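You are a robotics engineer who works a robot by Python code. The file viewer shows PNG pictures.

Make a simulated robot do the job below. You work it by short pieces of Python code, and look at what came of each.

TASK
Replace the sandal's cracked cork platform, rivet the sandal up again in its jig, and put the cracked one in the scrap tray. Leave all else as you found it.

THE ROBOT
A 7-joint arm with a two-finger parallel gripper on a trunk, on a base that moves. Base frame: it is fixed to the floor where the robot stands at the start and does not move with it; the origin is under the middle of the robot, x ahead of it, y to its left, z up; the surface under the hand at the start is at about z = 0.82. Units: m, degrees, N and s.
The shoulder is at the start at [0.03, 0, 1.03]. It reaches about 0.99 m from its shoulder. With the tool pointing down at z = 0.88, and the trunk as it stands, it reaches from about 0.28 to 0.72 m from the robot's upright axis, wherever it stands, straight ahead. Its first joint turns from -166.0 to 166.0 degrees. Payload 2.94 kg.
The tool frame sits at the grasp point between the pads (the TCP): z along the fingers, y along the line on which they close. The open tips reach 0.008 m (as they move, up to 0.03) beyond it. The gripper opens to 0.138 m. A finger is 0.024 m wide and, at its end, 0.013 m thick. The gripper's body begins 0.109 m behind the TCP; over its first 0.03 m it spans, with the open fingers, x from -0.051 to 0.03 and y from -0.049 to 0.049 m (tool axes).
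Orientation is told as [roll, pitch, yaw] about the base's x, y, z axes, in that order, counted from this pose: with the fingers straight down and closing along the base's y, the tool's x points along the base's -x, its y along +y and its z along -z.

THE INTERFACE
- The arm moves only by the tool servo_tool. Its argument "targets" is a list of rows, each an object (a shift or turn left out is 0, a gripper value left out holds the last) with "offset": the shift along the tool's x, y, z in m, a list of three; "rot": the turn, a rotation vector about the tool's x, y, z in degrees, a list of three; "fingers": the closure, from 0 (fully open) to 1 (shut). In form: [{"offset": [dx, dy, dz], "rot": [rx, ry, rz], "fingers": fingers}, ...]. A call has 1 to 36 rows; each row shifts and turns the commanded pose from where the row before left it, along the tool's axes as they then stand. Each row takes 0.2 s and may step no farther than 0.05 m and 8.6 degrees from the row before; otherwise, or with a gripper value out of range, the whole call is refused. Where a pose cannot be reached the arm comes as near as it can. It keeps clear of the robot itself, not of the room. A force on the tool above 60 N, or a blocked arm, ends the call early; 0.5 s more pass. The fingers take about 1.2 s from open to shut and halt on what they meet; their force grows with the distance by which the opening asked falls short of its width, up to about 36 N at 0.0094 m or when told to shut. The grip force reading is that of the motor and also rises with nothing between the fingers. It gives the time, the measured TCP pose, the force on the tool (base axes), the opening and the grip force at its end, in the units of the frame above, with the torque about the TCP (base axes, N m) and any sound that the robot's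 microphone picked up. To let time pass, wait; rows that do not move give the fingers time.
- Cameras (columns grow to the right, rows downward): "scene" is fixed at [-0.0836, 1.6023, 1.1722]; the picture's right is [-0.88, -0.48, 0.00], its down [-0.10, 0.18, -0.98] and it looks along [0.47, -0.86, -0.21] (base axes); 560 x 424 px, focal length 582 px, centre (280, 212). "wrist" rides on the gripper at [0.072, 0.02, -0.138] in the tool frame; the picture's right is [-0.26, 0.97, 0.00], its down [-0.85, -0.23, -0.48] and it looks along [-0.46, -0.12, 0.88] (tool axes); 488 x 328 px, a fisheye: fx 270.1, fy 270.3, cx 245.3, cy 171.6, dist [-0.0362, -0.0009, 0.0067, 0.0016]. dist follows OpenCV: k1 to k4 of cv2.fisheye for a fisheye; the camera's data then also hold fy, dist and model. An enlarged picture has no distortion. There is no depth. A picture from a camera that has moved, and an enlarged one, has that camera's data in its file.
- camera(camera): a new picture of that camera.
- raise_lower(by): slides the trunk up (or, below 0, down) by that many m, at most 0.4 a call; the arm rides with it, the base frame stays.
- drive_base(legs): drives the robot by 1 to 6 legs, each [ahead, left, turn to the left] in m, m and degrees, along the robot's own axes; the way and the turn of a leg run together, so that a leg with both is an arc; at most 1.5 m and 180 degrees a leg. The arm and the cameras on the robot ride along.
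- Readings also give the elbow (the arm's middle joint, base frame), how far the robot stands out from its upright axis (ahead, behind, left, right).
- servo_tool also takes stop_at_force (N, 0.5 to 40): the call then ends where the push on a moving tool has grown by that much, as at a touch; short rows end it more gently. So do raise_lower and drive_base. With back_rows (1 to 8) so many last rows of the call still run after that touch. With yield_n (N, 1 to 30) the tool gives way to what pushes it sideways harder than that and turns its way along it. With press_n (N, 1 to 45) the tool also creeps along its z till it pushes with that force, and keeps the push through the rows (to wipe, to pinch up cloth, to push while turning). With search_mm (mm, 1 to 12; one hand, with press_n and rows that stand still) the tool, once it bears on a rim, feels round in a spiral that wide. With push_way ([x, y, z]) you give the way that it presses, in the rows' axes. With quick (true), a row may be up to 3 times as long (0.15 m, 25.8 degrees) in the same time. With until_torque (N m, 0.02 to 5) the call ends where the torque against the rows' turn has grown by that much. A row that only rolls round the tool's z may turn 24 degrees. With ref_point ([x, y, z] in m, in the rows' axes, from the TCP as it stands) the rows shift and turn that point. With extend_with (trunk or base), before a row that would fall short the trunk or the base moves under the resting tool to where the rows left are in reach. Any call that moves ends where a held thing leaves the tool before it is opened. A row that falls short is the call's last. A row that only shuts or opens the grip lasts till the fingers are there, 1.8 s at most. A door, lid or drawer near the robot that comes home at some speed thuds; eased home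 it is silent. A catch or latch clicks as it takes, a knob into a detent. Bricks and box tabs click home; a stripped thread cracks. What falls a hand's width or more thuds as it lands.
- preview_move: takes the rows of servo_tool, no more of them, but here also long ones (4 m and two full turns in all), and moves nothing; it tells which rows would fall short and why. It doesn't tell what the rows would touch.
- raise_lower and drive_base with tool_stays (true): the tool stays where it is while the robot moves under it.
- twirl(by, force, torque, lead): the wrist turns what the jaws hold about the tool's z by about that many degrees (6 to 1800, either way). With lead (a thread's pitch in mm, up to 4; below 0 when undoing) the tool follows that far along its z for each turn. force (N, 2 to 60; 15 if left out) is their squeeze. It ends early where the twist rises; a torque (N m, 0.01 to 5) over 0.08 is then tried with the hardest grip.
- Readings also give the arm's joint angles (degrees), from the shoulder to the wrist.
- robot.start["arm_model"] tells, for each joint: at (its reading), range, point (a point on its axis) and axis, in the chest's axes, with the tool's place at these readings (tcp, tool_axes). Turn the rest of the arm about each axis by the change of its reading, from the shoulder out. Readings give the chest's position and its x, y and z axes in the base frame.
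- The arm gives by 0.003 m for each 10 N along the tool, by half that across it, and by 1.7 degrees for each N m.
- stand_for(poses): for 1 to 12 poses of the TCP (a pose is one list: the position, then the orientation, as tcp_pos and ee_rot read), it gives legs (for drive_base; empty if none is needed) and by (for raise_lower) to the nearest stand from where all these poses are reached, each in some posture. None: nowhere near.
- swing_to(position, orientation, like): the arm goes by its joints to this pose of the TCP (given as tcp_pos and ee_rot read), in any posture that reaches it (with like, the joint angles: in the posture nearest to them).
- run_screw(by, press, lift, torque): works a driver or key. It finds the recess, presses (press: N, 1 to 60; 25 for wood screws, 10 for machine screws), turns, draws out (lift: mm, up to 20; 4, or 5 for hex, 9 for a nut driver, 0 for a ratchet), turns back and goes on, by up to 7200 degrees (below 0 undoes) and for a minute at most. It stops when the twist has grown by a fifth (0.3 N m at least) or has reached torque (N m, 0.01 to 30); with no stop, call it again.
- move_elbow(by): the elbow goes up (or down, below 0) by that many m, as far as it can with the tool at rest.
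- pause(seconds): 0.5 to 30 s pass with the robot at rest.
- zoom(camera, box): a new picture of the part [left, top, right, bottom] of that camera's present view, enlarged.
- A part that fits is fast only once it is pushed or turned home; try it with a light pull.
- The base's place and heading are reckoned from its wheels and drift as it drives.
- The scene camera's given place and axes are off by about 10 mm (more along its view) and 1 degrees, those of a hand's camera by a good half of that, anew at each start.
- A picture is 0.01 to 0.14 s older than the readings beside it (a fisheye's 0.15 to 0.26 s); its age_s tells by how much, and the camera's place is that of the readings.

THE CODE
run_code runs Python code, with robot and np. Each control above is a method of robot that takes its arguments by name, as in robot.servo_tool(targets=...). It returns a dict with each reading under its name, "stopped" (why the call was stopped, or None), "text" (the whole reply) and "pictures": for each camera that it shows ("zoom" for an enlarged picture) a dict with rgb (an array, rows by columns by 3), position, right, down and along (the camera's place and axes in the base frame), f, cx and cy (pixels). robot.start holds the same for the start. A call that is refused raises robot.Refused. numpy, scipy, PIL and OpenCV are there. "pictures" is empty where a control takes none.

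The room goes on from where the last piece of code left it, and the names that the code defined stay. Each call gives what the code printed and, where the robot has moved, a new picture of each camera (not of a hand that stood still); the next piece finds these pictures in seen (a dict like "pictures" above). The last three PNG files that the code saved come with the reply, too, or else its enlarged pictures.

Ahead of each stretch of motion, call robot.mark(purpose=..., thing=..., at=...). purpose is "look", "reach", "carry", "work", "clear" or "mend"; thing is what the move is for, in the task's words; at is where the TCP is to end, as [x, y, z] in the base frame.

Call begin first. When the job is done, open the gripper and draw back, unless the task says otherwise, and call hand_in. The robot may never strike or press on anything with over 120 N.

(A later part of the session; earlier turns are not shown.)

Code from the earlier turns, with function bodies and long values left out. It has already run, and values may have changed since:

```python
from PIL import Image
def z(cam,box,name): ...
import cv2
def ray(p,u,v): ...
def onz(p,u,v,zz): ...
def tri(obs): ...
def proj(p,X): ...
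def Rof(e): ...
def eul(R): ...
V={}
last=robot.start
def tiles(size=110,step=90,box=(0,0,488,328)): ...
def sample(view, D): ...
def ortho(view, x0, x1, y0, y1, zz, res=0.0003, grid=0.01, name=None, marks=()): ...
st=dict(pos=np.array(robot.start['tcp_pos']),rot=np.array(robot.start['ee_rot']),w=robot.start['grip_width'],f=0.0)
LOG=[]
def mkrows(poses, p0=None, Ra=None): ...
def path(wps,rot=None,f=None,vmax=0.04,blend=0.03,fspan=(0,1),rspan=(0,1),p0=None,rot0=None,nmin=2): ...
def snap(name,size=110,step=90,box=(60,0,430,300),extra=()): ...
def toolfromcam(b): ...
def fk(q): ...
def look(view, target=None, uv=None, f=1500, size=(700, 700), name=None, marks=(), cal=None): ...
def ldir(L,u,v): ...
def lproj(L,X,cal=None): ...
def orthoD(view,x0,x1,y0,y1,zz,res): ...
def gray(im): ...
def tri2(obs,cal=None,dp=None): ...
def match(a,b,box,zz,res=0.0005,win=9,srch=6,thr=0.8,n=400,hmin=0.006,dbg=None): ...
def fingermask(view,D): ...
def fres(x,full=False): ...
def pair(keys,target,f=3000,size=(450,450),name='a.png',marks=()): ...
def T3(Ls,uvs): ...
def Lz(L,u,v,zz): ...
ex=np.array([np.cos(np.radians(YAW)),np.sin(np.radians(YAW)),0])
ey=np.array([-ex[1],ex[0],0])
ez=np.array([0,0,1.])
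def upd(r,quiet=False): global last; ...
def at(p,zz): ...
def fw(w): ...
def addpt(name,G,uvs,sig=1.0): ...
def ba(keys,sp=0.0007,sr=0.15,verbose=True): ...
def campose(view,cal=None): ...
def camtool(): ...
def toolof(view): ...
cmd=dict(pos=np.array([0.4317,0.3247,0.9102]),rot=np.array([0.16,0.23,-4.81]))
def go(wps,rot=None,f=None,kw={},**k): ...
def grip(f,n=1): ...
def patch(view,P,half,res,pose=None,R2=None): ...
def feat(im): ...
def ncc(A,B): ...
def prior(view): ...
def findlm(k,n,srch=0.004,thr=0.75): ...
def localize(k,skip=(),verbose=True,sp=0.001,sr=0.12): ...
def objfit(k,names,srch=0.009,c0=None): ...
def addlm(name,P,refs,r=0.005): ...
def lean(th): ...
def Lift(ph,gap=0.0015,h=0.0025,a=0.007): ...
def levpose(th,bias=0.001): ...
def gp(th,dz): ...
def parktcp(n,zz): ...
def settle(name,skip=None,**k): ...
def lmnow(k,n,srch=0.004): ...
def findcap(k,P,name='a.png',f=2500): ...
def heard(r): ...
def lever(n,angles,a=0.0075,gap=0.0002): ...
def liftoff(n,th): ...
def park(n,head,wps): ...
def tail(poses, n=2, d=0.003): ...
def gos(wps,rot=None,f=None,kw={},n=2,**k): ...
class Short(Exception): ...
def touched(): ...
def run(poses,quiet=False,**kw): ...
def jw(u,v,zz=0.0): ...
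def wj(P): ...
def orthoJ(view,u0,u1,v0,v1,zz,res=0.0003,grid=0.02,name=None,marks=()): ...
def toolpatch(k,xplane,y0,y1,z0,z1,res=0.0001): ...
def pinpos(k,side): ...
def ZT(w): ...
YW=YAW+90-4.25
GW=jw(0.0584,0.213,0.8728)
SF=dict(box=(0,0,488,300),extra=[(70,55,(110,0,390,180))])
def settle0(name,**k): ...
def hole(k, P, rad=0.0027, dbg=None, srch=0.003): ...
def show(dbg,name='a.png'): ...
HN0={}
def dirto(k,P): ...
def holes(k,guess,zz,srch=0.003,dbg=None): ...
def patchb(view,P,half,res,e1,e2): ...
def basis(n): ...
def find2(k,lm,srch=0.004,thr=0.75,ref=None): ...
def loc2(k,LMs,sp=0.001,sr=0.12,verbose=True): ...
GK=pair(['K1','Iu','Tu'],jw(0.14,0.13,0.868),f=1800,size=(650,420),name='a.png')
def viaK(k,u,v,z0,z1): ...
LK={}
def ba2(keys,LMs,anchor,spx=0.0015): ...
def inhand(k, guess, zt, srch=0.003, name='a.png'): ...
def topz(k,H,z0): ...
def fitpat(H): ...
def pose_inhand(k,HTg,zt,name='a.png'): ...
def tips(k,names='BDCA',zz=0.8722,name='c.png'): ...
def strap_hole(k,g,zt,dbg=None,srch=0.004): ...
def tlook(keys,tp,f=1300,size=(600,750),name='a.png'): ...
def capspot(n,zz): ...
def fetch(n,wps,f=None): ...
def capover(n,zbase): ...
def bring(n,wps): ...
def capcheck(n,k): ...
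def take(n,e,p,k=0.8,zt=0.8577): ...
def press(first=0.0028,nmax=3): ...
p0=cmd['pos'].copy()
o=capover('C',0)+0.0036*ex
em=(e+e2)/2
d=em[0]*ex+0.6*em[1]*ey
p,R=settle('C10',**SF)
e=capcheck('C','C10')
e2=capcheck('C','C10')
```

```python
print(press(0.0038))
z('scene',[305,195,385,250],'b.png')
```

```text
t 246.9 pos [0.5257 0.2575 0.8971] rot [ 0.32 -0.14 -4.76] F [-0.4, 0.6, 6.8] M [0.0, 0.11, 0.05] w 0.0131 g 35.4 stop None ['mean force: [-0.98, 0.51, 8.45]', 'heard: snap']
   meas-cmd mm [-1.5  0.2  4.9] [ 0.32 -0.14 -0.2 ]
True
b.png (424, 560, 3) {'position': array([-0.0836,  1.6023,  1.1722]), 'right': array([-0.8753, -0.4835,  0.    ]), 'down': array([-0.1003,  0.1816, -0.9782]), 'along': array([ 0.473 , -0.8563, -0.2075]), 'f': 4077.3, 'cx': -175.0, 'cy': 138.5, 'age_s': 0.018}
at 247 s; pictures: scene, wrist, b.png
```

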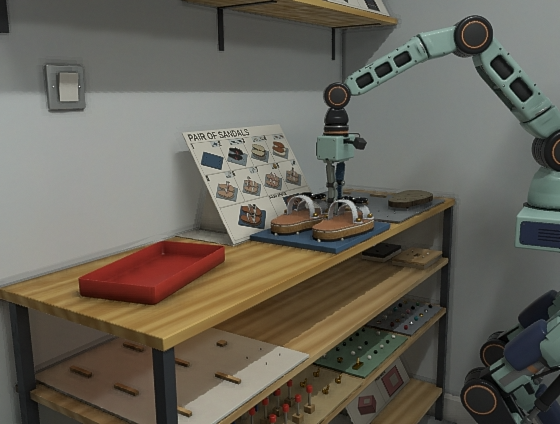

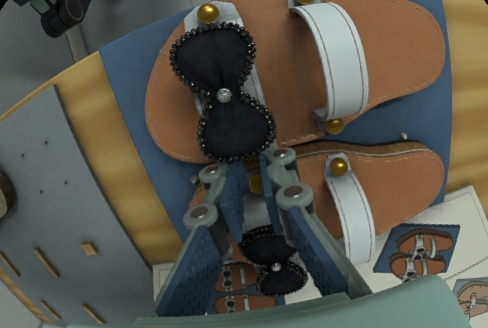

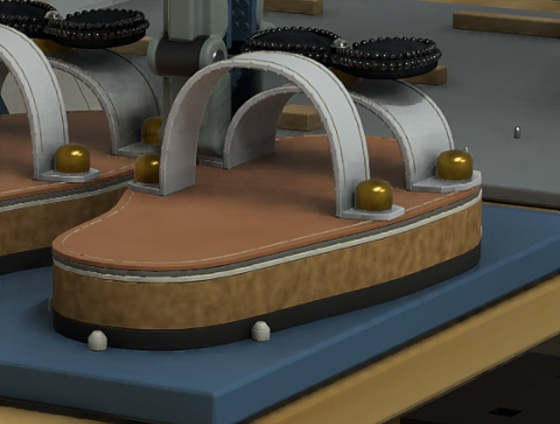

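```python
for k in ['Kp0','N1','Df','Af']:
    im=ortho(V[k],0.38,0.56,-0.31,-0.02,0.853,res=0.0005,grid=0.02)
    if k=='Kp0': ims=[]
    ims.append(im)
Image.fromarray(np.vstack([np.hstack(ims[:2]),np.hstack(ims[2:])])).save('a.png')
z('scene',[70,215,280,315],'b.png')
for k in ['Ip','Ig','I2']:
    print(k,V[k]['tcp'])
Image.fromarray(np.hstack([V['Ip']['base']['rgb'],V['I2']['base']['rgb']])).save('c.png')
print(HN0,GK,GW)
```

```text
[141,  98,  65],
        [141,  98,  64]],

       [[ 23,  27,  30],
        [ 22,  27,  29],
        [ 21,  25,  28],
        ...,
        [140,  98,  64],
        [141,  98,  64],
        [141,  98,  63]],

       ...,

       [[ 12,  16,  18],
        [ 12,  16,  18],
        [ 13,  17,  19],
        ...,
        [145, 154, 151],
        [137, 147, 143],
        [132, 143, 138]],

       [[ 14,  17,  18],
        [ 14,  17,  18],
        [ 13,  16,  18],
        ...,
        [149, 158, 154],
        [141, 150, 147],
        [137, 147, 143]],

       [[ 13,  15,  17],
        [ 14,  16,  17],
        [ 13,  15,  17],
        ...,
        [151, 160, 156],
        [142, 152, 148],
        [138, 147, 143]]], shape=(488, 488, 3), dtype=uint8), 'box': [260, 123, 320, 183]}, {'position': array([0.4054, 0.2872, 1.0652]), 'right': array([0.3392, 0.9408, 0.0023]), 'down': array([ 0.8272, -0.2994,  0.4755]), 'along': array([ 0.4479, -0.1594, -0.8797]), 'f': 1820.5, 'cx': 419.6, 'cy': 115.9, 'age_s': 0.209, 'rgb': array([[[170, 122,  82],
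        [170, 122,  81],
        [171, 123,  81],
        ...,
        [ 23,  27,  32],
        [ 25,  29,  33],
        [ 24,  29,  32]],

       [[169, 121,  81],
        [171, 122,  82],
        [171, 123,  82],
        ...,
        [ 25,  29,  33],
        [ 24,  28,  32],
        [ 26,  30,  34]],

       [[170, 122,  81],
        [172, 123,  83],
        [172, 124,  82],
        ...,
        [ 26,  30,  33],
        [ 25,  28,  33],
        [ 25,  28,  33]],

       ...,

       [[118, 136, 126],
        [118, 137, 127],
        [118, 137, 127],
        ...,
        [137, 144, 144],
        [134, 143, 141],
        [134, 142, 140]],

       [[118, 135, 125],
        [119, 137, 127],
        [117, 136, 126],
        ...,
        [141, 149, 148],
        [139, 147, 146],
        [138, 146, 143]],

       [[120, 136, 127],
        [118, 136, 127],
        [118, 136, 127],
        ...,
        [142, 150, 150],
        [141, 149, 148],
        [140, 148, 145]]], shape=(488, 488, 3), dtype=uint8), 'box': [190, 160, 250, 220]}, {'position': array([0.4054, 0.2872, 1.0652]), 'right': array([0.3392, 0.9408, 0.0023]), 'down': array([ 0.8272, -0.2994,  0.4755]), 'along': array([ 0.4479, -0.1594, -0.8797]), 'f': 1820.5, 'cx': 176.9, 'cy': 116.8, 'age_s': 0.209, 'rgb': array([[[ 37,  40,  43],
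        [ 35,  38,  41],
        [ 35,  39,  41],
        ...,
        [152, 174, 165],
        [155, 177, 168],
        [156, 179, 170]],

       [[ 35,  38,  41],
        [ 34,  37,  40],
        [ 32,  36,  38],
        ...,
        [149, 172, 163],
        [153, 175, 166],
        [154, 175, 167]],

       [[ 30,  33,  35],
        [ 30,  34,  36],
        [ 32,  35,  37],
        ...,
        [148, 170, 161],
        [149, 170, 162],
        [150, 170, 162]],

       ...,

       [[ 86, 124, 151],
        [ 84, 123, 151],
        [ 83, 121, 150],
        ...,
        [231, 244, 242],
        [231, 243, 242],
        [227, 240, 239]],

       [[ 83, 122, 149],
        [ 84, 123, 151],
        [ 84, 121, 149],
        ...,
        [233, 245, 244],
        [234, 246, 246],
        [232, 244, 244]],

       [[ 83, 122, 149],
        [ 84, 122, 150],
        [ 82, 119, 147],
        ...,
        [234, 246, 246],
        [234, 246, 247],
        [233, 245, 246]]], shape=(488, 488, 3), dtype=uint8), 'box': [225, 160, 285, 220]}, {'position': array([0.4054, 0.2872, 1.0652]), 'right': array([0.3392, 0.9408, 0.0023]), 'down': array([ 0.8272, -0.2994,  0.4755]), 'along': array([ 0.4479, -0.1594, -0.8797]), 'f': 1820.5, 'cx': -68.4, 'cy': 114.1, 'age_s': 0.209, 'rgb': array([[[ 24,  26,  29],
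        [ 22,  25,  29],
        [ 22,  26,  29],
        ...,
        [173, 123,  81],
        [174, 124,  82],
        [173, 122,  81]],

       [[ 24,  26,  29],
        [ 21,  24,  28],
        [ 22,  26,  29],
        ...,
        [173, 123,  81],
        [172, 123,  81],
        [173, 123,  81]],

       [[ 23,  26,  29],
        [ 22,  26,  29],
        [ 22,  26,  29],
        ...,
        [174, 124,  82],
        [173, 124,  82],
        [172, 123,  82]],

       ...,

       [[132, 139, 134],
        [105, 106,  96],
        [ 78,  74,  59],
        ...,
        [ 62,  91, 112],
        [ 62,  90, 111],
        [ 62,  89, 111]],

       [[138, 146, 141],
        [108, 110, 101],
        [ 79,  75,  60],
        ...,
        [ 62,  91, 110],
        [ 62,  91, 111],
        [ 62,  90, 112]],

       [[143, 151, 147],
        [111, 113, 104],
        [ 79,  75,  61],
        ...,
        [ 63,  92, 111],
        [ 63,  91, 111],
        [ 63,  92, 113]]], shape=(488, 488, 3), dtype=uint8), 'box': [260, 160, 320, 220]}], 'base': {'position': array([0.4054, 0.2872, 1.0652]), 'right': array([0.3392, 0.9408, 0.0023]), 'down': array([ 0.8272, -0.2994,  0.4755]), 'along': array([ 0.4479, -0.1594, -0.8797]), 'f': 270.1, 'cx': 245.3, 'cy': 171.6, 'fy': 270.3, 'dist': array([-0.0362, -0.0009,  0.0067,  0.0016]), 'model': 'fisheye', 'age_s': 0.209, 'rgb': array([[[  0,   0,   1],
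        [  0,   0,   0],
        [  0,   1,   1],
        ...,
        [  0,   0,   0],
        [  0,   0,   0],
        [  0,   0,   0]],

       [[  0,   0,   1],
        [  0,   0,   1],
        [  1,   1,   1],
        ...,
        [ 26,  29,  28],
        [  0,   0,   0],
        [  0,   1,   0]],

       [[  1,   0,   1],
        [  1,   0,   1],
        [  1,   0,   1],
        ...,
        [ 36,  41,  39],
        [  0,   0,   0],
        [  0,   0,   0]],

       ...,

       [[120, 128, 125],
        [119, 128, 124],
        [119, 127, 123],
        ...,
        [175, 180, 167],
        [174, 180, 167],
        [172, 178, 167]],

       [[121, 129, 125],
        [120, 129, 125],
        [120, 129, 124],
        ...,
        [174, 179, 166],
        [174, 179, 167],
        [173, 178, 166]],

       [[120, 129, 123],
        [120, 128, 123],
        [120, 128, 124],
        ...,
        [172, 175, 164],
        [174, 178, 167],
        [173, 177, 166]]], shape=(328, 488, 3), dtype=uint8)}, 'tcp': array([0.4755, 0.2618, 0.9271]), 'rot': array([ 0.1395,  0.0235, -4.6412]), 'w': 0.0358, 'fix': (array([0.402 , 0.2857, 1.069 ]), array([[ 0.3401,  0.8338,  0.4349],
       [ 0.9403, -0.2984, -0.1634],
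       [-0.0065,  0.4645, -0.8855]])), 'obs': {'peg2': array([ 0.466 , -0.4029,  0.7877]), 'jig2': array([ 0.6077, -0.464 ,  0.6445]), 'jig1': array([-0.4078, -0.2624,  0.8746]), 'brd': array([-0.5563, -0.1737,  0.8126]), 'pin1': array([-0.6593,  0.0327,  0.7512]), 'pin2': array([-0.5849,  0.0017,  0.8111]), 'pin3': array([-0.524 ,  0.1234,  0.8428]), 'pin4': array([-0.6032,  0.1428,  0.7847]), 'blk1': array([-0.4607,  0.3359,  0.8215]), 'blk2': array([-0.4314,  0.334 ,  0.8381])}}, 'Q': array([[ 0.955 ,  0.205 ,  0.2144],
       [-0.2383,  0.9606,  0.1431],
       [-0.1766, -0.1878,  0.9662]]), 'f': 1800, 'w': 650, 'h': 420, 'im': array([[[ 26,  29,  32],
        [ 26,  29,  33],
        [ 26,  29,  33],
        ...,
        [ 49,  66,  80],
        [ 49,  67,  81],
        [ 49,  67,  81]],

       [[ 25,  29,  31],
        [ 26,  29,  32],
        [ 26,  29,  32],
        ...,
        [ 48,  66,  80],
        [ 49,  67,  81],
        [ 49,  67,  81]],

       [[ 25,  30,  31],
        [ 26,  29,  32],
        [ 27,  30,  32],
        ...,
        [ 48,  66,  80],
        [ 50,  68,  82],
        [ 49,  67,  81]],

       ...,

       [[ 79,  86,  86],
        [ 79,  86,  86],
        [ 80,  87,  87],
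        ...,
        [136,  96,  64],
        [136,  96,  65],
        [136,  96,  65]],

       [[ 76,  82,  82],
        [ 75,  82,  81],
        [ 74,  81,  81],
        ...,
        [136,  96,  64],
        [137,  97,  66],
        [137,  97,  66]],

       [[ 71,  77,  77],
        [ 69,  76,  75],
        [ 68,  75,  74],
        ...,
        [136,  96,  65],
        [137,  96,  66],
        [137,  96,  66]]], shape=(420, 650, 3), dtype=uint8), 'k': 'Tu'}] [0.4829 0.3752 0.8728]
at 247 s; pictures: a.png, b.png, c.png
```

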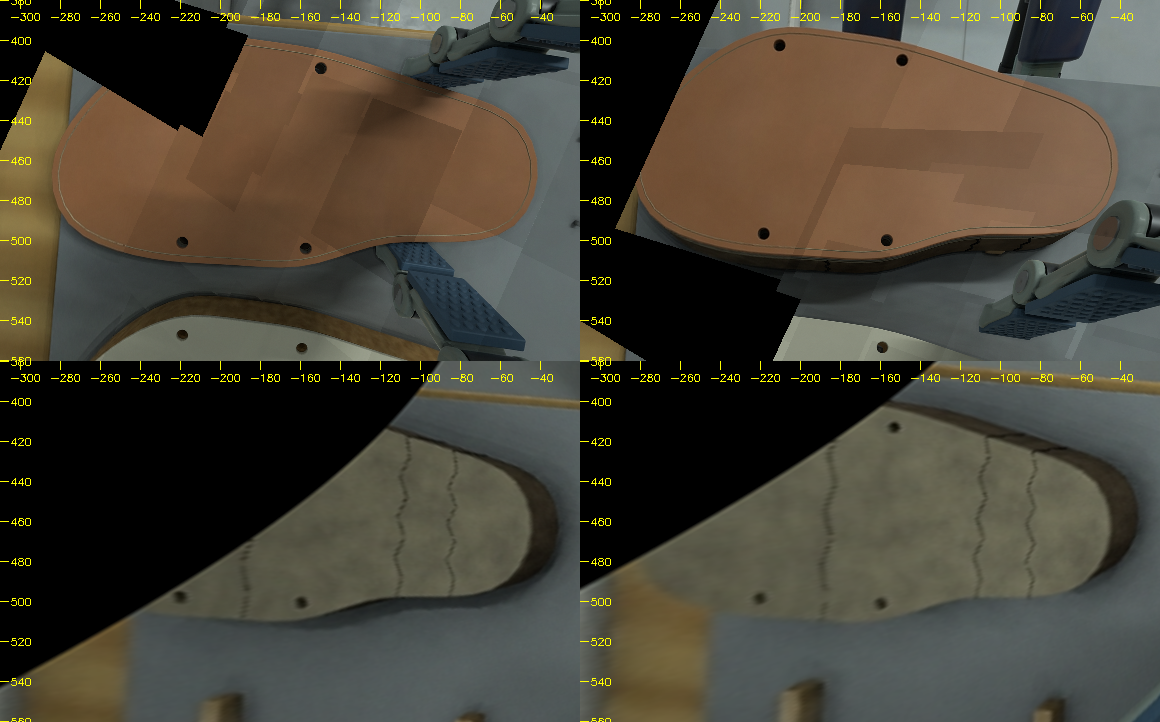

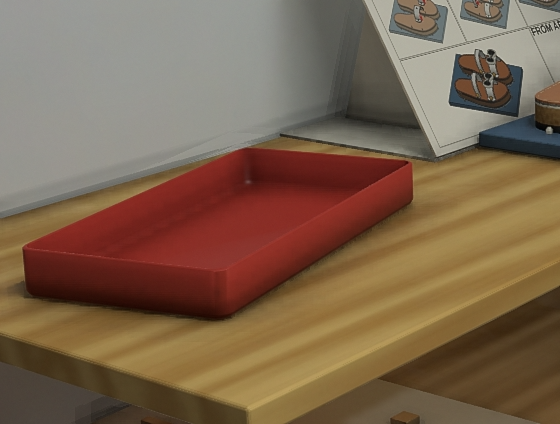

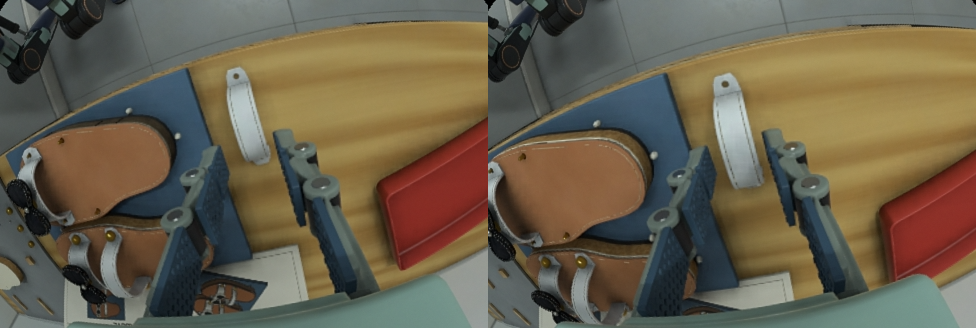

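```python
robot.mark(purpose='clear',thing='rivet cap',at=[0.531,0.257,0.968])
gos([cmd['pos']+0.005*ez+0.0005*ex],vmax=0.003,n=1)
grip(fw(0.021))
p0=cmd['pos'].copy()
GKc=np.array([0.4603,-0.0995,0.8656])
P1=path([p0+0.0035*ex+0.008*ez,at(p0+0.004*ex,0.962)],p0=p0,rot0=cmd['rot'],vmax=0.025,blend=0.004)
run(P1)
robot.mark(purpose='reach',thing='cracked cork platform',at=list(GKc))
gos([at(cmd['pos']-0.02*ey,0.972),at(GKc+[0.01,0.05,0],0.955),at(GKc,0.887)],rot=[0,0,YW],f=fw(0.099),vmax=0.042,blend=0.04,fspan=(0.25,0.85),rspan=(0.03,0.9),n=1)
p,R=settle0('K9',**SF)
ortho(V['K9'],0.38,0.56,-0.31,-0.02,0.853,res=0.0003,grid=0.02,name='a.png')
z('scene',[305,195,385,250],'b.png')
```

```text
t 247.6 pos [0.5269 0.2567 0.8965] rot [ 0.16 -0.18 -4.81] F [0.5, 2.0, 1.7] M [0.01, 0.02, -0.04] w 0.0131 g 35.5 stop None []
   meas-cmd mm [-0.7 -0.6 -0.7] [ 0.16 -0.18 -0.25]
t 248.2 pos [0.5268 0.2562 0.8966] rot [ 0.14 -0.18 -4.84] F [0.6, 0.0, -0.1] M [0.0, 0.01, 0.0] w 0.0209 g 0.0 stop None ['mean force: [-0.18, 0.79, 1.26]']
   meas-cmd mm [-0.8 -1.1 -0.6] [ 0.14 -0.18 -0.28]
t 249.5 pos [0.5292 0.2575 0.9611] rot [ 0.19 -0.11 -4.85] F [-0.5, 0.7, 0.5] M [-0.01, 0.0, 0.04] w 0.0209 g 0.0 stop None []
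   meas-cmd mm [-2.5  0.6 -0.9] [ 0.19 -0.11 -0.29]
t 253.1 pos [ 0.4599 -0.1029  0.8852] rot [-0.23  0.03 80.95] F [0.5, -0.4, -0.1] M [0.0, 0.01, 0.0] w 0.0987 g 0.0 stop None []
   meas-cmd mm [-0.4 -3.4 -1.8] [-0.23  0.03 -0.24]
    ['mean force: [0.09, 0.01, 0.35]'] [-0.01, -0.01, 0.0] 0.0987
K9 read [ 0.461  -0.1011  0.8858] [-0.25  0.04 80.95] jig [ 0.0744 -0.2635  0.8858] read-cmd [ 0.7 -1.6 -1.2]
b.png (424, 560, 3) {'position': array([-0.0836,  1.6023,  1.1722]), 'right': array([-0.8753, -0.4835,  0.    ]), 'down': array([-0.1003,  0.1816, -0.9782]), 'along': array([ 0.473 , -0.8563, -0.2075]), 'f': 4077.3, 'cx': -175.0, 'cy': 138.5, 'age_s': 0.036}
at 254 s; pictures: scene, wrist, a.png, b.png
```

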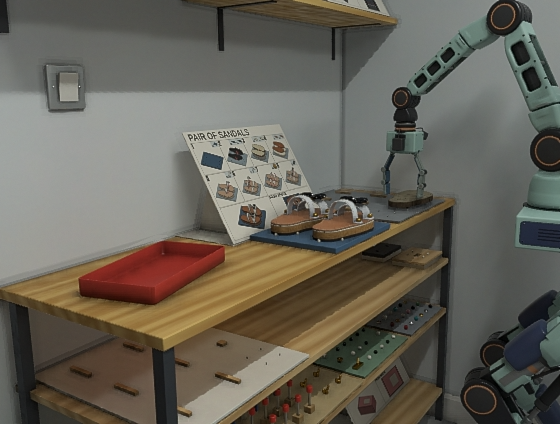

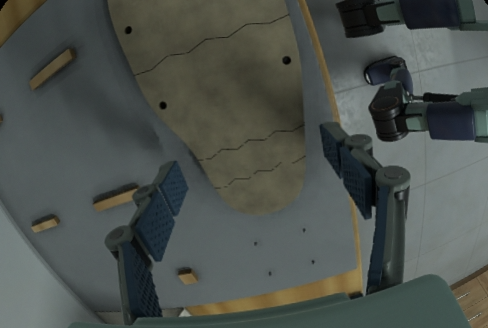

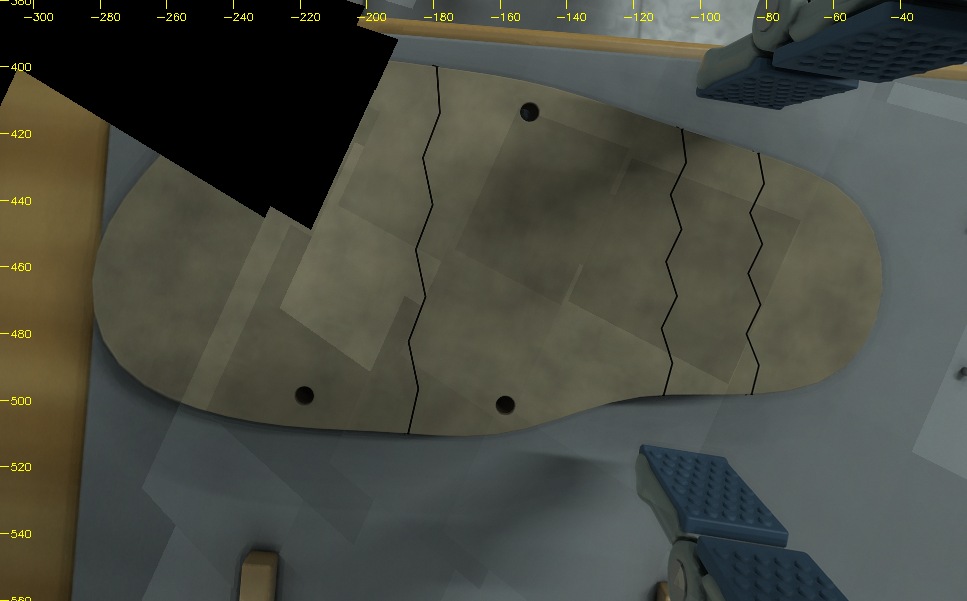

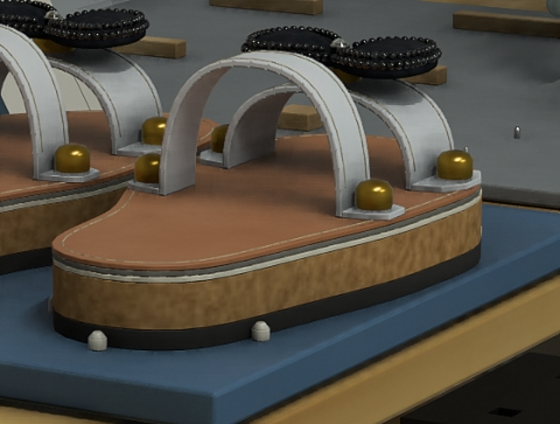

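```python
G=GKc+[-0.0004,0.0007,0]
gos([at(G,0.880),G],f=fw(0.094),vmax=0.007,blend=0.003,fspan=(0.5,1),n=1)
grip(fw(0.068))
print(st['w'])
assert 0.078<st['w']<0.086
robot.mark(purpose='carry',thing='cracked cork platform',at=[0.669,0.842,0.853])
gos([cmd['pos']+0.02*ez,cmd['pos']+[0.01,0.03,0.085],cmd['pos']+[0.03,0.12,0.11]],rot=[0,0,88],vmax=0.03,blend=0.04,rspan=(0.3,1),n=0)
p,R=settle0('K10',**SF)
z('scene',[330,130,470,235],'b.png')
```

```text
t 254.9 pos [ 0.4595 -0.0991  0.8648] rot [-0.23 -0.01 81.02] F [-0.3, 0.1, -0.2] M [0.01, -0.04, 0.0] w 0.0946 g 0.0 stop None []
   meas-cmd mm [-0.4 -0.3 -0.8] [-0.23 -0.01 -0.17]
t 255.7 pos [ 0.4599 -0.0991  0.8651] rot [-0.24 -0.   81.04] F [0.6, -1.0, 1.4] M [-0.02, 0.0, 0.02] w 0.0816 g 36.3 stop None ['mean force: [0.58, -0.17, 0.38]']
   meas-cmd mm [ 0.  -0.3 -0.5] [-0.24 -0.   -0.15]
0.0816
t 257.8 pos [0.4888 0.0225 0.9743] rot [ 0.05 -0.01 88.13] F [0.0, 0.6, -0.5] M [0.09, -0.02, -0.01] w 0.0816 g 35.8 stop None []
   meas-cmd mm [-1.1  1.3 -1.3] [ 0.05 -0.01  0.13]
    ['mean force: [0.0, -0.03, -0.93]'] [0.05, 0.02, 0.0] 0.0816
K10 read [0.4877 0.0223 0.9738] [ 0.04  0.   88.1 ] jig [ 0.0912 -0.1384  0.9738] read-cmd [-2.2  1.1 -1.8]
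b.png (424, 560, 3) {'position': array([-0.0836,  1.6023,  1.1722]), 'right': array([-0.8753, -0.4835,  0.    ]), 'down': array([-0.1003,  0.1816, -0.9782]), 'along': array([ 0.473 , -0.8563, -0.2075]), 'f': 2329.9, 'cx': -200.0, 'cy': 330.0, 'age_s': 0.019}
at 258 s; pictures: scene, wrist, b.png
```

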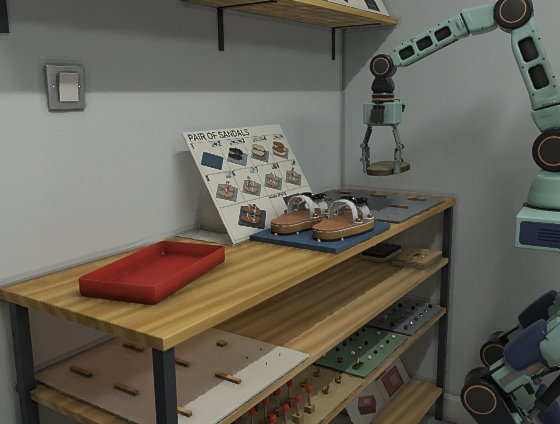

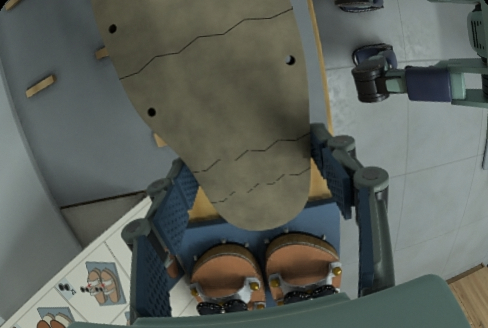

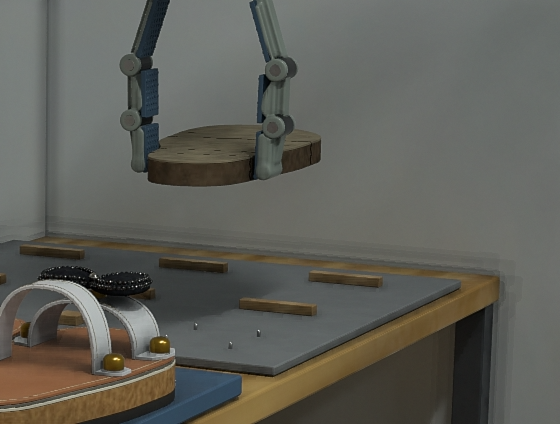

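```python
r=robot.stand_for(poses=[[0.669,0.8425,0.97,0,0,96],[0.669,0.8425,0.85,0,0,96],[0.69,0.86,0.85,0,0,96]])
print(r['text'])
print([l.get('stands out') for l in LOG[:3]],last['stands out'],last['robot x, y, heading'])
print(robot.start['text'][:1500])
z('scene',[330,200,560,424],'b.png')
Image.fromarray(cv2.resize(V['Ip']['base']['rgb'],None,fx=2,fy=2,interpolation=cv2.INTER_CUBIC)).save('a.png')
```

```text
legs: [[0.15, 0.75, 0.0]]
by: 0.0
[[0.493, 0.283, 0.371, 0.283], [0.493, 0.283, 0.371, 0.283], [0.483, 0.283, 0.376, 0.283]] [0.551, 0.283, 0.291, 0.283] [0.0023, -0.0006, -0.0]
time_s: 0.0
tcp_pos: [0.3955, 0.2004, 1.053]
ee_rot: [0.1, 0.0, 0.0]
wrist_force: [0.6, 0.5, -0.5]
moment: [0.0, 0.02, 0.01]
grip_width: 0.1381
grasp_force: 0.0
joint angles: [-19.9, 5.9, 9.3, 99.5, -1.0, 74.7, 29.5]
elbow: [0.0946, 0.0265, 1.3847]
trunk travel left (down, up): [-0.25, 0.204]
robot x, y, heading: [0.0023, -0.0006, -0.0]
stands out: [0.448, 0.283, 0.292, 0.283]
chest position: [0.0005, -0.0006, 1.03]
chest axes: [[1.0, 0.0, 0.0], [0.0, 1.0, 0.0], [0.0, 0.0, 1.0]]
b.png (424, 560, 3) {'position': array([-0.0836,  1.6023,  1.1722]), 'right': array([-0.8753, -0.4835,  0.    ]), 'down': array([-0.1003,  0.1816, -0.9782]), 'along': array([ 0.473 , -0.8563, -0.2075]), 'f': 1102.5, 'cx': 30.0, 'cy': 22.7, 'age_s': 0.019}
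at 258 s; pictures: scene, wrist, b.png, a.png
```

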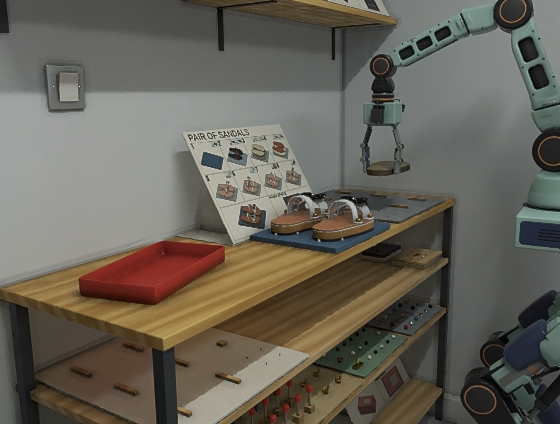

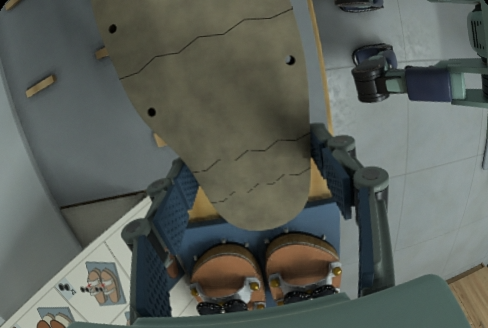

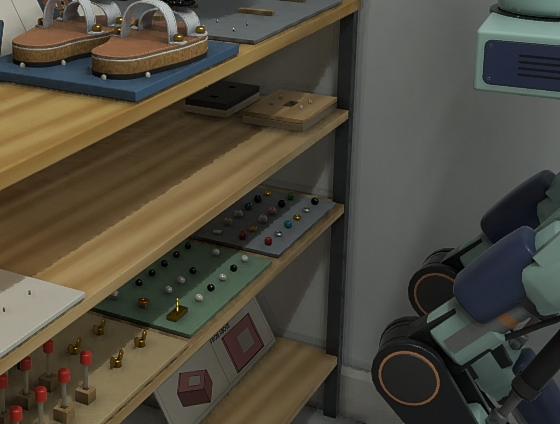

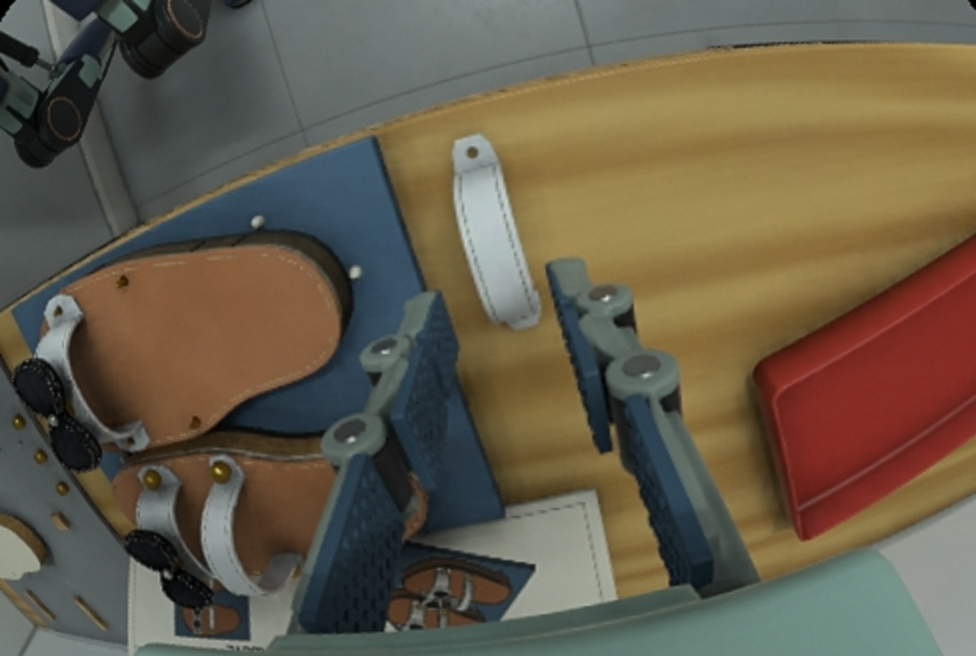

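```python
sc=robot.camera(camera='scene')['pictures']['scene']
def sray(p,u,v):
    d=np.array(p['along'])+np.array(p['right'])*(u-p['cx'])/p['f']+np.array(p['down'])*(v-p['cy'])/p['f'];return np.array(p['position']),d/np.linalg.norm(d)
def tri(rays):
    A=sum(np.eye(3)-np.outer(d,d) for o,d in rays);b=sum((np.eye(3)-np.outer(d,d))@o for o,d in rays);X=np.linalg.solve(A,b);return X,[round(float(np.linalg.norm(np.cross(X-o,d))),4) for o,d in rays]
print('left knee centre',tri([sray(sc,484,399),ray(V['K10']['base'],368,82),ray(V['K9']['base'],388,118),ray(V['Ip']['base'],79,23)]))
for tgt in ([0.609,0.16,0.97],[0.609,0.16,0.845],[0.64,0.19,0.845],[0.62,0.24,0.845],[0.65,0.27,0.845]):
    rows=mkrows(path([at(np.array(tgt),0.975),tgt],[0,0,96],None,p0=cmd['pos'],rot0=cmd['rot']),cmd['pos'],Rof(cmd['rot']))
    print(tgt,robot.preview_move(targets=rows)['text'])
```

```text
left knee centre (array([0.151 , 0.141 , 0.3862]), [0.0317, 0.0107, 0.0091, 0.0283])
[0.609, 0.16, 0.97] every row is in reach
[0.609, 0.16, 0.845] every row is in reach
[0.64, 0.19, 0.845] every row is in reach
[0.62, 0.24, 0.845] every row is in reach
[0.65, 0.27, 0.845] every row is in reach
at 258 s; pictures: scene, wrist
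```

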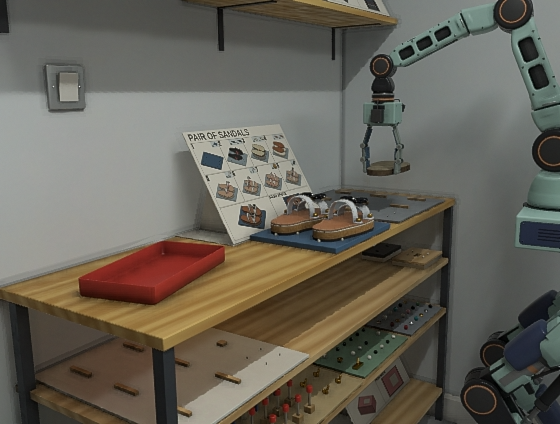

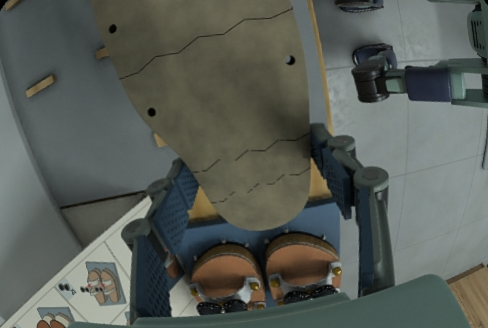

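```python
robot.mark(purpose='carry',thing='cracked cork platform',at=[0.669,0.842,0.853])
r=robot.drive_base(legs=[[0.06,0.64,0]])
upd(r);print(r['text'])
cmd['pos']=np.array(r['tcp_pos']);cmd['rot']=st['rot'].copy()
v=snap('K11',**SF)
z('scene',[70,130,330,327],'b.png')
```

```text
t 264.2 pos [0.5453 0.6677 0.9738] rot [ 0.12  0.14 88.37] F [-0.4, 0.3, -0.6] M [0.02, 0.02, 0.0] w 0.0816 g 36.7 stop None []
time_s: 264.2
tcp_pos: [0.5445, 0.6666, 0.9739]
ee_rot: [0.0, 0.1, 88.4]
wrist_force: [-0.4, 0.3, -0.6]
moment: [0.02, 0.02, 0.0]
grip_width: 0.0816
grasp_force: 36.7
joint angles: [8.9, 15.7, 13.9, 100.5, -4.2, 64.4, -81.8]
elbow: [0.2159, 0.635, 1.3686]
trunk travel left (down, up): [-0.249, 0.205]
robot x, y, heading: [0.0562, 0.6436, 0.1]
stands out: [0.551, 0.283, 0.291, 0.283]
chest position: [0.056, 0.6428, 1.0287]
chest axes: [[1.0, 0.0047, 0.0001], [-0.0047, 1.0, -0.0004], [-0.0001, 0.0004, 1.0]]
b.png (424, 560, 3) {'position': array([-0.0836,  1.6023,  1.1722]), 'right': array([-0.8753, -0.4835,  0.    ]), 'down': array([-0.1003,  0.1816, -0.9782]), 'along': array([ 0.473 , -0.8563, -0.2075]), 'f': 1253.6, 'cx': 452.2, 'cy': 176.5, 'age_s': 0.04}
at 264 s; pictures: scene, wrist, b.png
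```

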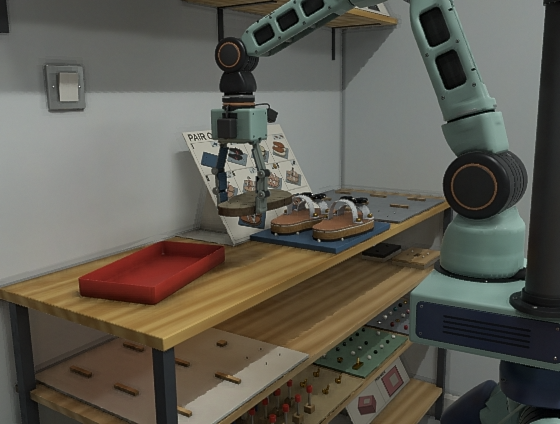

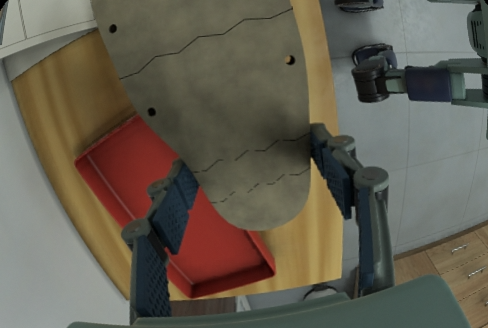

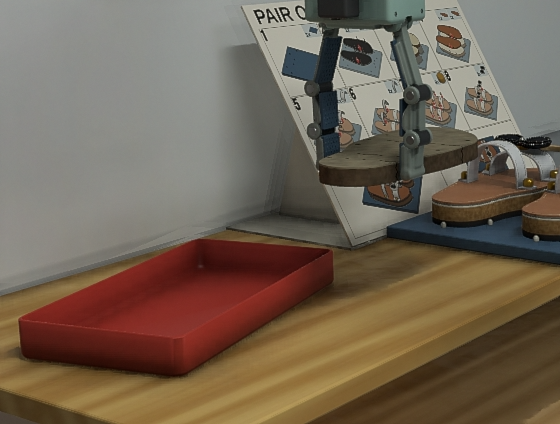

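```python
v=snap('K11',box=(0,60,360,328),size=100,step=80)
ortho(V['K11'],0.52,0.84,0.56,1.0,0.85,res=0.0004,grid=0.02,name='a.png')
ortho(V['K11'],0.46,0.64,0.45,0.76,0.9738-0.0125,res=0.0003,grid=0.02,name='c.png')
```

```text
at 264 s; pictures: a.png, c.png
```

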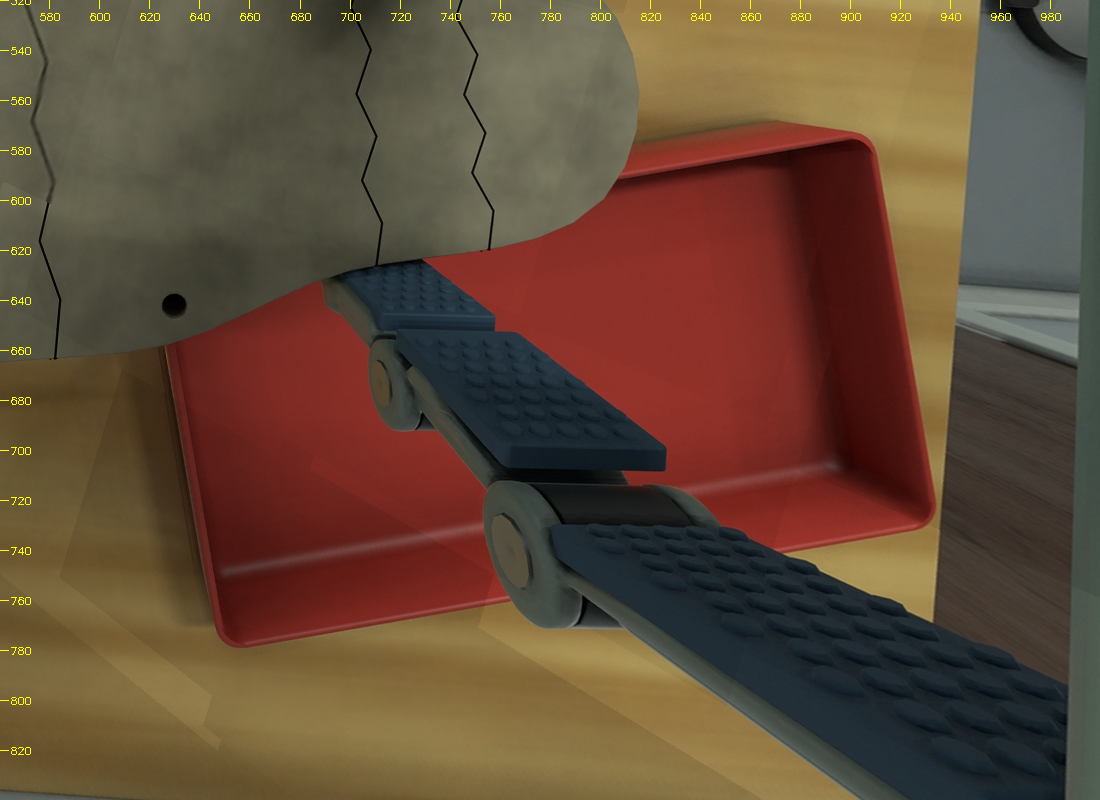

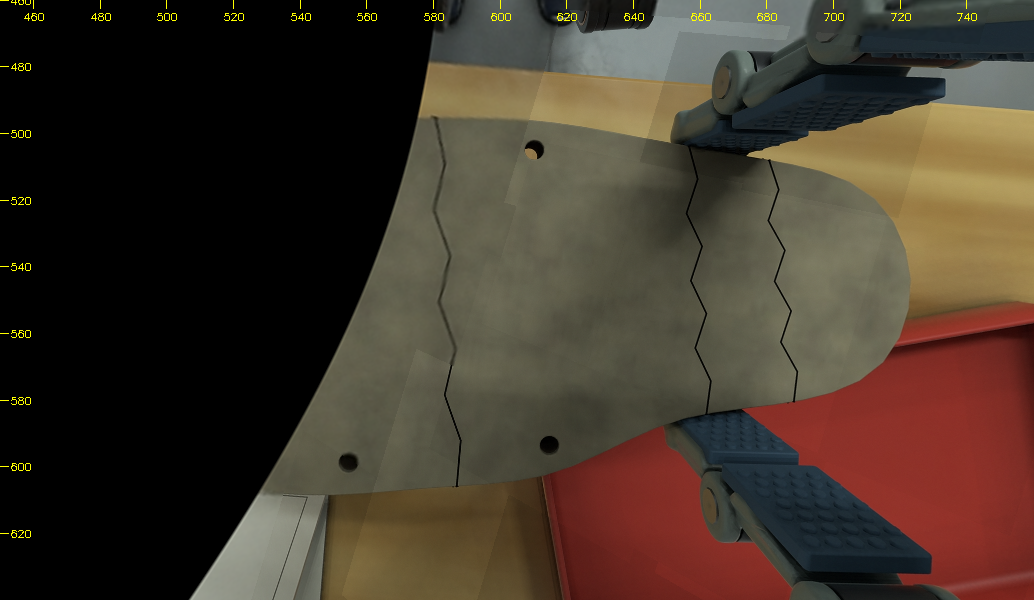

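```python
TG=np.array([0.6606,0.836,0.903])
gos([at(TG-[0.01,0.015,0],0.95),TG],rot=[0,0,95],vmax=0.036,blend=0.05,rspan=(0,0.8),n=1)
upd(robot.pause(seconds=0.5))
v=snap('K12',box=(0,0,488,328),size=110,step=90)
ortho(V['K12'],0.52,0.84,0.56,1.0,0.858,res=0.0004,grid=0.02,name='a.png')
z('scene',[60,170,260,321],'b.png')
```

```text
t 266.6 pos [0.6613 0.8357 0.9044] rot [-0.24 -0.19 95.09] F [-0.2, 0.2, -1.2] M [0.08, 0.06, 0.0] w 0.0816 g 36.0 stop None []
   meas-cmd mm [ 0.7 -0.3  1.4] [-0.24 -0.19  0.09]
t 267.1 pos [0.6611 0.8356 0.9045] rot [-0.21 -0.18 95.09] F [0.4, -1.2, -1.1] M [0.12, 0.01, 0.03] w 0.0816 g 36.0 stop None ['mean force: [-0.03, 0.15, -0.85]']
b.png (424, 560, 3) {'position': array([-0.0836,  1.6023,  1.1722]), 'right': array([-0.8753, -0.4835,  0.    ]), 'down': array([-0.1003,  0.1816, -0.9782]), 'along': array([ 0.473 , -0.8563, -0.2075]), 'f': 1630.9, 'cx': 616.0, 'cy': 118.2, 'age_s': 0.019}
at 267 s; pictures: scene, wrist, a.png, b.png
```

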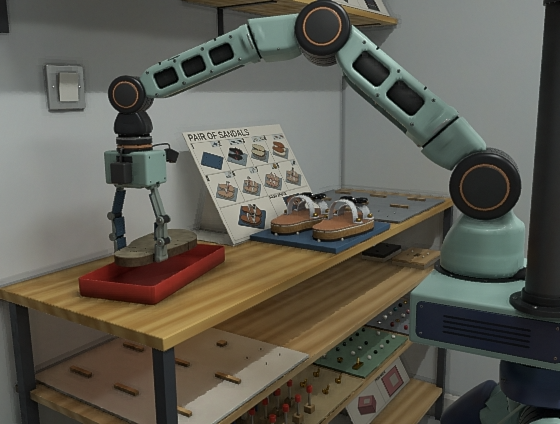

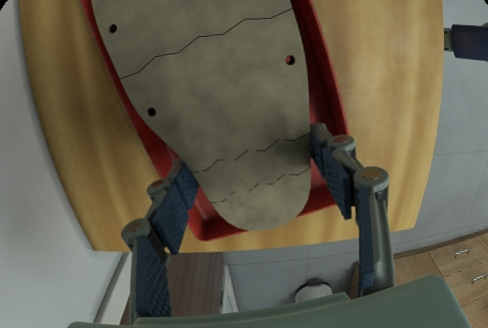

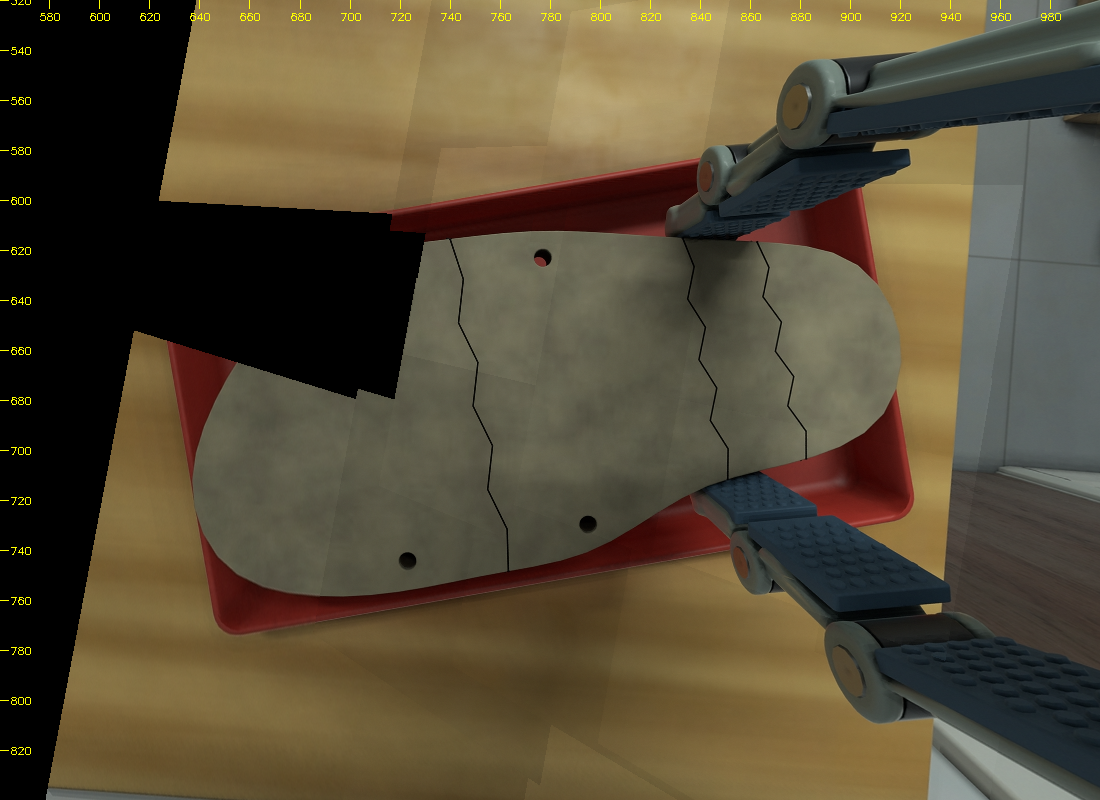

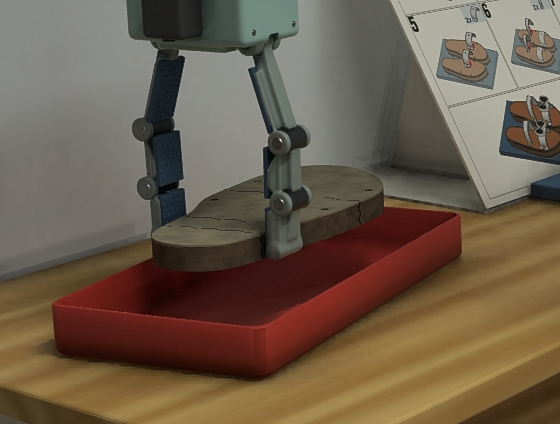

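```python
T2=cmd['pos']+[0.001,0.0005,0]
gos([at(T2,0.89),at(T2,0.864)],vmax=0.012,blend=0.005,n=0)
assert abs(last['wrist_force'][2])<3
go([at(T2,0.846)],vmax=0.002,kw=dict(stop_at_force=2.5))
touched()
upd(robot.pause(seconds=0.5))
z('scene',[60,170,260,321],'b.png')
```

```text
t 268.6 pos [0.6624 0.8349 0.8657] rot [-0.28 -0.18 95.05] F [-0.2, 0.7, 0.1] M [0.03, -0.01, 0.02] w 0.0816 g 36.2 stop None []
   meas-cmd mm [ 0.8 -1.6  1.7] [-0.28 -0.18  0.05]
t 271.0 pos [0.663  0.8362 0.8523] rot [-0.18  0.13 94.98] F [-0.1, 0.9, -0.6] M [0.0, 0.02, 0.0] w 0.0816 g 35.8 stop stopped in row 9: the force on the tool changed by as much as was asked; the commanded pose now lies on the row's line, as far along as the tool got ["stopped in row 9: the force on the tool changed by as much as was asked; the commanded pose now lies on the row's line, as far along as the tool got"]
   meas-cmd mm [ 1.4 -0.3 -0.6] [-0.18  0.13 -0.02]
t 271.5 pos [0.663  0.8361 0.8523] rot [-0.18  0.13 94.97] F [-0.8, -0.1, 0.1] M [0.01, 0.09, -0.01] w 0.0816 g 35.3 stop None ['mean force: [0.28, 0.19, 0.07]']
b.png (424, 560, 3) {'position': array([-0.0836,  1.6023,  1.1722]), 'right': array([-0.8753, -0.4835,  0.    ]), 'down': array([-0.1003,  0.1816, -0.9782]), 'along': array([ 0.473 , -0.8563, -0.2075]), 'f': 1630.9, 'cx': 616.0, 'cy': 118.2, 'age_s': 0.039}
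at 271 s; pictures: scene, wrist, b.png
```

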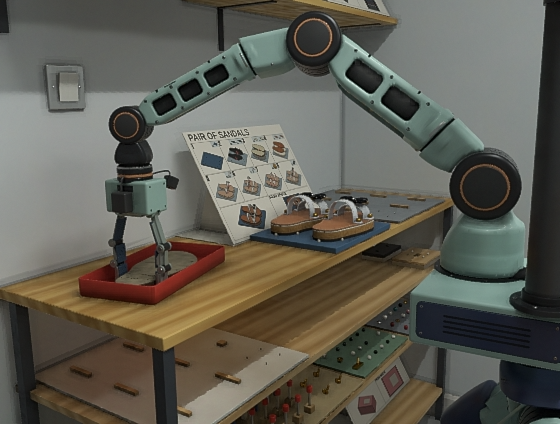

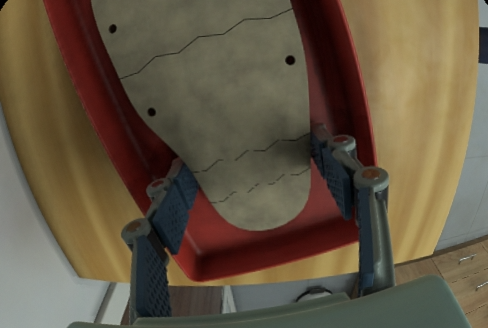

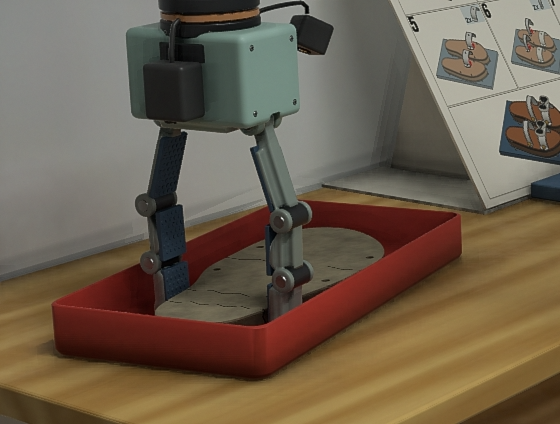

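```python
robot.mark(purpose='clear',thing='cracked cork platform',at=[0.56,0.80,1.02])
grip(fw(0.091))
p0=cmd['pos'].copy()
gos([at(p0,0.92),at(p0+[-0.03,-0.01,0],0.98),[0.56,0.80,1.02]],f=0.0,vmax=0.035,blend=0.03,fspan=(0.3,1),n=2)
upd(robot.pause(seconds=0.5))
z('scene',[60,170,260,321],'a.png')
z('scene',[255,175,395,281],'b.png')
z('scene',[305,195,385,250],'c.png')
```

```text
t 272.0 pos [0.663  0.8361 0.8523] rot [-0.17  0.13 94.97] F [1.0, -0.5, 0.4] M [-0.02, -0.01, 0.01] w 0.0901 g 0.0 stop None ['mean force: [-0.22, 0.12, -0.05]']
   meas-cmd mm [ 1.4 -0.4 -0.6] [-0.17  0.13 -0.03]
t 274.3 pos [0.5602 0.8019 1.0165] rot [-0.14  0.07 94.88] F [0.0, -0.9, 0.6] M [0.04, -0.01, 0.01] w 0.1376 g 0.0 stop None ['mean force: [-0.18, -0.3, 0.09]']
   meas-cmd mm [ 0.2  1.9 -3.5] [-0.14  0.07 -0.12]
t 274.8 pos [0.5603 0.8018 1.0165] rot [-0.06  0.1  94.88] F [0.1, 0.0, 0.4] M [0.01, -0.01, 0.01] w 0.1376 g 0.1 stop None ['mean force: [-0.12, 0.63, -0.02]']
a.png (424, 560, 3) {'position': array([-0.0836,  1.6023,  1.1722]), 'right': array([-0.8753, -0.4835,  0.    ]), 'down': array([-0.1003,  0.1816, -0.9782]), 'along': array([ 0.473 , -0.8563, -0.2075]), 'f': 1630.9, 'cx': 616.0, 'cy': 118.2, 'age_s': 0.023}
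b.png (424, 560, 3) {'position': array([-0.0836,  1.6023,  1.1722]), 'right': array([-0.8753, -0.4835,  0.    ]), 'down': array([-0.1003,  0.1816, -0.9782]), 'along': array([ 0.473 , -0.8563, -0.2075]), 'f': 2329.9, 'cx': 100.0, 'cy': 148.0, 'age_s': 0.023}
c.png (424, 560, 3) {'position': array([-0.0836,  1.6023,  1.1722]), 'right': array([-0.8753, -0.4835,  0.    ]), 'down': array([-0.1003,  0.1816, -0.9782]), 'along': array([ 0.473 , -0.8563, -0.2075]), 'f': 4077.3, 'cx': -175.0, 'cy': 138.5, 'age_s': 0.023}
at 275 s; pictures: scene, wrist, a.png, b.png, c.png
```

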